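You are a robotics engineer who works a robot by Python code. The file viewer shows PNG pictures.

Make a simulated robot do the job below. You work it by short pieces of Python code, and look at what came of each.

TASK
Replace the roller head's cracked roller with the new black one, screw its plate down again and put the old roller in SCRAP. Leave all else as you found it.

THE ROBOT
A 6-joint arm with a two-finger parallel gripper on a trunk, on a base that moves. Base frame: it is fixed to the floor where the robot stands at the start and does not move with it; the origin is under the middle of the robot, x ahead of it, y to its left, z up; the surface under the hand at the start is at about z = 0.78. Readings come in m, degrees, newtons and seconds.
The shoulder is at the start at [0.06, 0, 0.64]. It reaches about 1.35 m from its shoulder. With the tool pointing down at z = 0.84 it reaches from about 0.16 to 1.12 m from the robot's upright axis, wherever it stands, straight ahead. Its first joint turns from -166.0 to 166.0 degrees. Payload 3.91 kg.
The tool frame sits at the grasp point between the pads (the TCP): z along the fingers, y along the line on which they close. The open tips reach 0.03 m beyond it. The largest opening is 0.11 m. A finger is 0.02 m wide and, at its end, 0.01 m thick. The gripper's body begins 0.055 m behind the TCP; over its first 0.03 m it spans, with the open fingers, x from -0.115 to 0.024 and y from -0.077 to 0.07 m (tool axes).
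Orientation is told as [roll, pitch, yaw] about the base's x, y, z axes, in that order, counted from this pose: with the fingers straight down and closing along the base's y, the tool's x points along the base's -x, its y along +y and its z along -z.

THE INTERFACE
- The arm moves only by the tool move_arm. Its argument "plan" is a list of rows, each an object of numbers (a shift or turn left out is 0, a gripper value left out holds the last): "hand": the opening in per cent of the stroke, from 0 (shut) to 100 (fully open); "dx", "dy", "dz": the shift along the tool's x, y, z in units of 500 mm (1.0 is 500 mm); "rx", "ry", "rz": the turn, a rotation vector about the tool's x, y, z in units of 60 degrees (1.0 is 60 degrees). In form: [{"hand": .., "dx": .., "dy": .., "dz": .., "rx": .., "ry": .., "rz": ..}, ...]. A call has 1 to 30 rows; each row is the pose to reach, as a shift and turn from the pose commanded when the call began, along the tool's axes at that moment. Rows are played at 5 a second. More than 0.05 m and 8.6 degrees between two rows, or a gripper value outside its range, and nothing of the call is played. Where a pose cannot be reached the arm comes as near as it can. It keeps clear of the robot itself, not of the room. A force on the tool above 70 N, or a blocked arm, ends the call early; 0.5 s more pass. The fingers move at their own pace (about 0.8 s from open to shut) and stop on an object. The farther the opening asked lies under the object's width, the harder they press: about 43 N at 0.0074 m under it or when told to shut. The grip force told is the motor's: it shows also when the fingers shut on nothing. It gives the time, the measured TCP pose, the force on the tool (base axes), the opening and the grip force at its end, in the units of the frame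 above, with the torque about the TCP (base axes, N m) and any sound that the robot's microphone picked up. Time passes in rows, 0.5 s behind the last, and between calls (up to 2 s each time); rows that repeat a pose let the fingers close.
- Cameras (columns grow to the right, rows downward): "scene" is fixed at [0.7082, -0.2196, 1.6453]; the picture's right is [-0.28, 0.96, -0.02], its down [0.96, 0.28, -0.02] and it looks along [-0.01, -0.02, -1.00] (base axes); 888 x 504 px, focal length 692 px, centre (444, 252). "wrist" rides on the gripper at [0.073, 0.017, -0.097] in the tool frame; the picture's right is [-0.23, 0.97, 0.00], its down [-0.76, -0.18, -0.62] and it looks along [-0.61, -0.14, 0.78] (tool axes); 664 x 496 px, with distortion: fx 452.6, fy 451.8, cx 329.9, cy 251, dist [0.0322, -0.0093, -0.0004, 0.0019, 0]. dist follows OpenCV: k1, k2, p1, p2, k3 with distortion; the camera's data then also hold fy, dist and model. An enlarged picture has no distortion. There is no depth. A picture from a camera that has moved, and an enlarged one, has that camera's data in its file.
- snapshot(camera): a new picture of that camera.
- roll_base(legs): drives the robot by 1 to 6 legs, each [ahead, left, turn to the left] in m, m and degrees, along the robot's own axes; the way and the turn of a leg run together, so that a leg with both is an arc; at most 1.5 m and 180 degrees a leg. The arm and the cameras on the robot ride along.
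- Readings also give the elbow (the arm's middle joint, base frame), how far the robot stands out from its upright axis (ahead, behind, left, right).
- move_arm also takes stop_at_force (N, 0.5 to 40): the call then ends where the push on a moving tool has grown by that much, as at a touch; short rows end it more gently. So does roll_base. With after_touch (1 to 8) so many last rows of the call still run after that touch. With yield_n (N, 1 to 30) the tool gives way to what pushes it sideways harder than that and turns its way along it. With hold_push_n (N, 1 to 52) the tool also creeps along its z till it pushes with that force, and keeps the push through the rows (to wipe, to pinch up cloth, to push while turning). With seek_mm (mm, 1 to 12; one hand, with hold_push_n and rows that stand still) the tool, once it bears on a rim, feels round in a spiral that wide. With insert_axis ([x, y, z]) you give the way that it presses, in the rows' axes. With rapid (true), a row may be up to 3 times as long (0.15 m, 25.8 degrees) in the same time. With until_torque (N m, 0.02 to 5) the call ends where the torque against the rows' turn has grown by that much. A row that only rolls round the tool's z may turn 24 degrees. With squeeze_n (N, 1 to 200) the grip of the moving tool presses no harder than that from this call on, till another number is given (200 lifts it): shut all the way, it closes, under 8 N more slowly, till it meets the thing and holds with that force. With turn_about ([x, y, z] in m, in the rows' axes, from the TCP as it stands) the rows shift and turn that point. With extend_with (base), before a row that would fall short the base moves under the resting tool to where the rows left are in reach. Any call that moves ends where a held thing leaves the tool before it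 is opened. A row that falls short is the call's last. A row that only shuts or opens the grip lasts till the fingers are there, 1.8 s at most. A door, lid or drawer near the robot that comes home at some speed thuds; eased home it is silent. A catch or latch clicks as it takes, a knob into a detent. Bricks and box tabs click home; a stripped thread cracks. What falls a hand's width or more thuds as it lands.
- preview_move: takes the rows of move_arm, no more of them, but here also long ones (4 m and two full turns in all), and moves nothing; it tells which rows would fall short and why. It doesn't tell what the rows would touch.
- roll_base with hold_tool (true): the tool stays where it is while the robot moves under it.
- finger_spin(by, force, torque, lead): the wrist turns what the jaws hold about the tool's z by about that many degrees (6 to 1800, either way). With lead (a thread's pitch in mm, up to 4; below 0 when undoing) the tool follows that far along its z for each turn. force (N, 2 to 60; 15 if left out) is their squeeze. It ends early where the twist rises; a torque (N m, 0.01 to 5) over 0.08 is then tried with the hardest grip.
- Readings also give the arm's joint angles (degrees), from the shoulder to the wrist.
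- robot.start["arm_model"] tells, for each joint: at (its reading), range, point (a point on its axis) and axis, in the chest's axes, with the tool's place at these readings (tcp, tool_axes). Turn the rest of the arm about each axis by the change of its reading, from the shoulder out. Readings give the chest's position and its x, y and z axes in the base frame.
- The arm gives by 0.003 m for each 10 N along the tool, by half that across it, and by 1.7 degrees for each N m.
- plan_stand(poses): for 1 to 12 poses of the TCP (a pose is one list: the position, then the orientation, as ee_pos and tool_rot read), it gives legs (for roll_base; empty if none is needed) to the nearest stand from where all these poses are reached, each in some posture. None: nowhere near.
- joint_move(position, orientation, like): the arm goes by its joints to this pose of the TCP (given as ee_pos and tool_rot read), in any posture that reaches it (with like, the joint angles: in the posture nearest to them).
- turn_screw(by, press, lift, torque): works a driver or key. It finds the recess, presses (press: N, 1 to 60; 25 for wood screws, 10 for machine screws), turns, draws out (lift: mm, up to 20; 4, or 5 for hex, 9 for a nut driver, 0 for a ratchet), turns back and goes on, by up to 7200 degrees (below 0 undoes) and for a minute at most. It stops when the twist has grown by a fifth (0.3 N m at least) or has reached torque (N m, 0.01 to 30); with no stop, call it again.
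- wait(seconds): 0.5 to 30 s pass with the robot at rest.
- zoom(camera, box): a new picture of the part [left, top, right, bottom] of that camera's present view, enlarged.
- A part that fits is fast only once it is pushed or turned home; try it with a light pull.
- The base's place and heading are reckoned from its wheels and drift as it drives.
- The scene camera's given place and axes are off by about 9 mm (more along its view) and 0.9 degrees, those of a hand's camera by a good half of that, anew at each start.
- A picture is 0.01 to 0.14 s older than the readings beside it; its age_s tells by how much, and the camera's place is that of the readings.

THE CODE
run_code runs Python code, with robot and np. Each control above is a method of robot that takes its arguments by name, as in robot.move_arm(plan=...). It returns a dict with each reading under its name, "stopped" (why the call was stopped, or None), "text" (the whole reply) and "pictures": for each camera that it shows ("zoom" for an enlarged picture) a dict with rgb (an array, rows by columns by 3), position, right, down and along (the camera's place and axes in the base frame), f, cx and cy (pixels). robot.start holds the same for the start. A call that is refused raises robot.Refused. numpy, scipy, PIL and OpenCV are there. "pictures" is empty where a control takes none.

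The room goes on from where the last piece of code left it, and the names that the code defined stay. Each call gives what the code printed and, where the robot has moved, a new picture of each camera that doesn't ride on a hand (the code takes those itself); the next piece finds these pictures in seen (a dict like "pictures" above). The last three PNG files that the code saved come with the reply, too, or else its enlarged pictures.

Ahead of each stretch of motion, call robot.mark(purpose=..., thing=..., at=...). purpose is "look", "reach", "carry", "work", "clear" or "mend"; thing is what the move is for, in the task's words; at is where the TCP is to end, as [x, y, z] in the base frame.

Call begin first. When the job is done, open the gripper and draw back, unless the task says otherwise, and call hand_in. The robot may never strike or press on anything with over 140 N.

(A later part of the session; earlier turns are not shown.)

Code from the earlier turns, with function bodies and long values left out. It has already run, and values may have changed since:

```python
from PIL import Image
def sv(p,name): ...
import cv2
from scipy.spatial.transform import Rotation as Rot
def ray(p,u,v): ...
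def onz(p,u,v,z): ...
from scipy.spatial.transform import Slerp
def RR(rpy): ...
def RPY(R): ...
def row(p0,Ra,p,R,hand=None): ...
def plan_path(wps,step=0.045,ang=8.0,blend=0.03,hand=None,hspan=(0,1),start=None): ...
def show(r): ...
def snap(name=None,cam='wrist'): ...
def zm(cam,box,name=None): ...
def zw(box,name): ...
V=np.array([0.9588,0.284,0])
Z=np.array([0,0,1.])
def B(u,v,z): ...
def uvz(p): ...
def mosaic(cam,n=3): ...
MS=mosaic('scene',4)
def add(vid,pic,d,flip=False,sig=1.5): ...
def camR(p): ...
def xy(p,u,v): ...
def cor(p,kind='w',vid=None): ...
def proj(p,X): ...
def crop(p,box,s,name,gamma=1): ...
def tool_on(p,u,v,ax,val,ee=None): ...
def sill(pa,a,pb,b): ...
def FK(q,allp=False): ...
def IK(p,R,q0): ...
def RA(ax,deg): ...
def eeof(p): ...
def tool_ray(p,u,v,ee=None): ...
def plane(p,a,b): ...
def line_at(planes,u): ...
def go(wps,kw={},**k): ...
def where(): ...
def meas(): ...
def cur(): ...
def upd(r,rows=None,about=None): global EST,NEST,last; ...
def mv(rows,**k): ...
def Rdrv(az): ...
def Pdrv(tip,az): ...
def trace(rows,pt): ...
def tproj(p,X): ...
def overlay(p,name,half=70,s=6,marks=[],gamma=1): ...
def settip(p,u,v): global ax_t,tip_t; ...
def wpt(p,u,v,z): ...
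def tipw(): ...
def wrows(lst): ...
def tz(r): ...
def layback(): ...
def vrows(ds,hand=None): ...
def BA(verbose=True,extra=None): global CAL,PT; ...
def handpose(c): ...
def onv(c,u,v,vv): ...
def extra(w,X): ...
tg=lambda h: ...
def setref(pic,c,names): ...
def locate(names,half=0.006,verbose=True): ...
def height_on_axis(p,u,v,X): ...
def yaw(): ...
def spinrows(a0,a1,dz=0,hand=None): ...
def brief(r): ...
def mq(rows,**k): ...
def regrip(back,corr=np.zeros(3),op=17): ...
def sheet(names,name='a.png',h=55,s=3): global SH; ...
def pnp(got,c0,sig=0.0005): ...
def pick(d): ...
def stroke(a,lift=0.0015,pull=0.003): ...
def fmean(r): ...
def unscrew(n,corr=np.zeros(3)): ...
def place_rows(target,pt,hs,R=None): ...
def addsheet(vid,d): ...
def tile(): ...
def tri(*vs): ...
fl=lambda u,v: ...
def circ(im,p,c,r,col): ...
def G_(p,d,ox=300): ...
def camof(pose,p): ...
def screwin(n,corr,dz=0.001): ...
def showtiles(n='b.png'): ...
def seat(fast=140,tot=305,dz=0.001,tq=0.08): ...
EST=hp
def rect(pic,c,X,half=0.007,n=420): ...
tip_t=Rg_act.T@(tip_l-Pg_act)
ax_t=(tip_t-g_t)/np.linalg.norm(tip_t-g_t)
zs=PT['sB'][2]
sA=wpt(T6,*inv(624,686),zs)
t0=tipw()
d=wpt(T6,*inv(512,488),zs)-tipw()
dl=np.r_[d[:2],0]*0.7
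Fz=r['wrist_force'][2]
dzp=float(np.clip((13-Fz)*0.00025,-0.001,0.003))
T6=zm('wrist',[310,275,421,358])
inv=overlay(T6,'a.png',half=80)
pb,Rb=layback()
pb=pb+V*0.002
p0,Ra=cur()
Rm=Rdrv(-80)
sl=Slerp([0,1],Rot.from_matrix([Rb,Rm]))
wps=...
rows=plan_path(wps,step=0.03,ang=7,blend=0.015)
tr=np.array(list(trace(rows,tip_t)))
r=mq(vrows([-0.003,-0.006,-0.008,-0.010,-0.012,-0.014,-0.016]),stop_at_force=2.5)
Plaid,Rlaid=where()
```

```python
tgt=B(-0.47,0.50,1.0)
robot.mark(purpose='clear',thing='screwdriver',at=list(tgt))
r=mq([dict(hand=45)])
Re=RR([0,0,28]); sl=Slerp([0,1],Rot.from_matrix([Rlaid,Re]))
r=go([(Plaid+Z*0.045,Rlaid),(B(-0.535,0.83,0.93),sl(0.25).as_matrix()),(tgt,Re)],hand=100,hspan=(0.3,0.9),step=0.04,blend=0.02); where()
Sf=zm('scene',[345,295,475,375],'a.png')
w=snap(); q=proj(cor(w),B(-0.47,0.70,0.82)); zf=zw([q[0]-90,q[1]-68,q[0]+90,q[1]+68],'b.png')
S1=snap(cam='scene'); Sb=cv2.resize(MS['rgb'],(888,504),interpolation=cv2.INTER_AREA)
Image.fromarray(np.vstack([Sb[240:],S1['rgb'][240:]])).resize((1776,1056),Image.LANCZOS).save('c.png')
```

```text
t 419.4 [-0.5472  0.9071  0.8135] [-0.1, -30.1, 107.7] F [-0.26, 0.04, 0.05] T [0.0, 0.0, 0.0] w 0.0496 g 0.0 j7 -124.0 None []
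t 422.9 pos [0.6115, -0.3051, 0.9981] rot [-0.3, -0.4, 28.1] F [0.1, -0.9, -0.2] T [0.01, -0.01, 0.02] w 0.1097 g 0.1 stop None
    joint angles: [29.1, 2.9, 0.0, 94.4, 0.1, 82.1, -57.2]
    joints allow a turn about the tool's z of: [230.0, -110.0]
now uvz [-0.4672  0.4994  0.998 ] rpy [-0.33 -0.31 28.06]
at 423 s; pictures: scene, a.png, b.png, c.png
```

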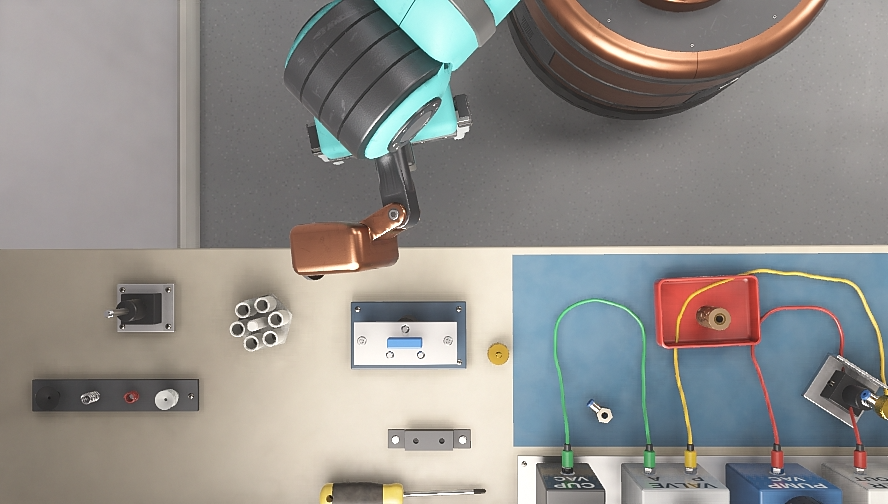

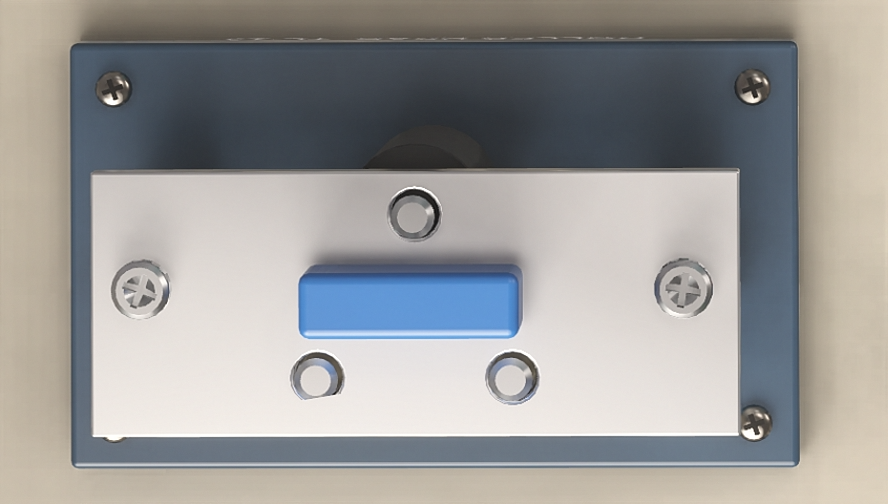

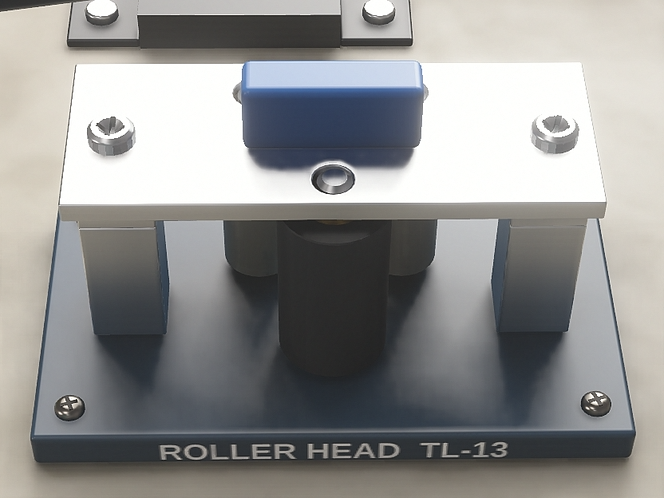

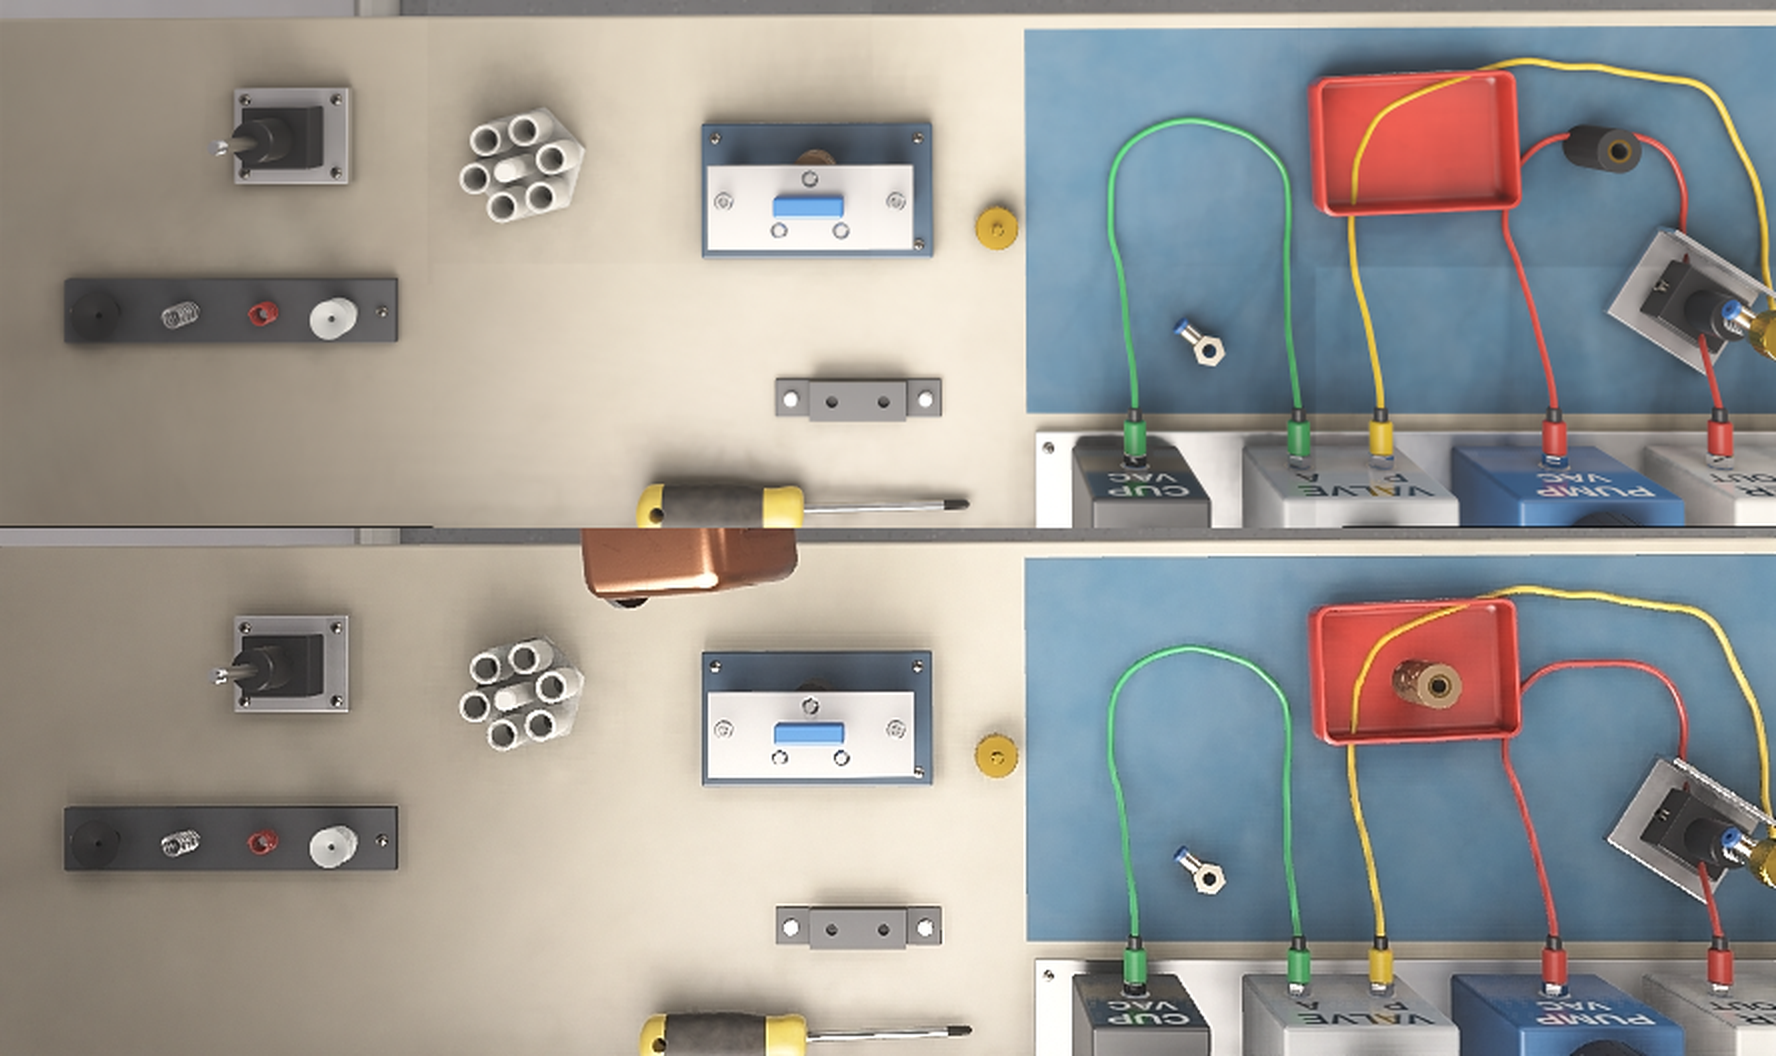

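Request:
hand_in()

```text
Handed in.
```

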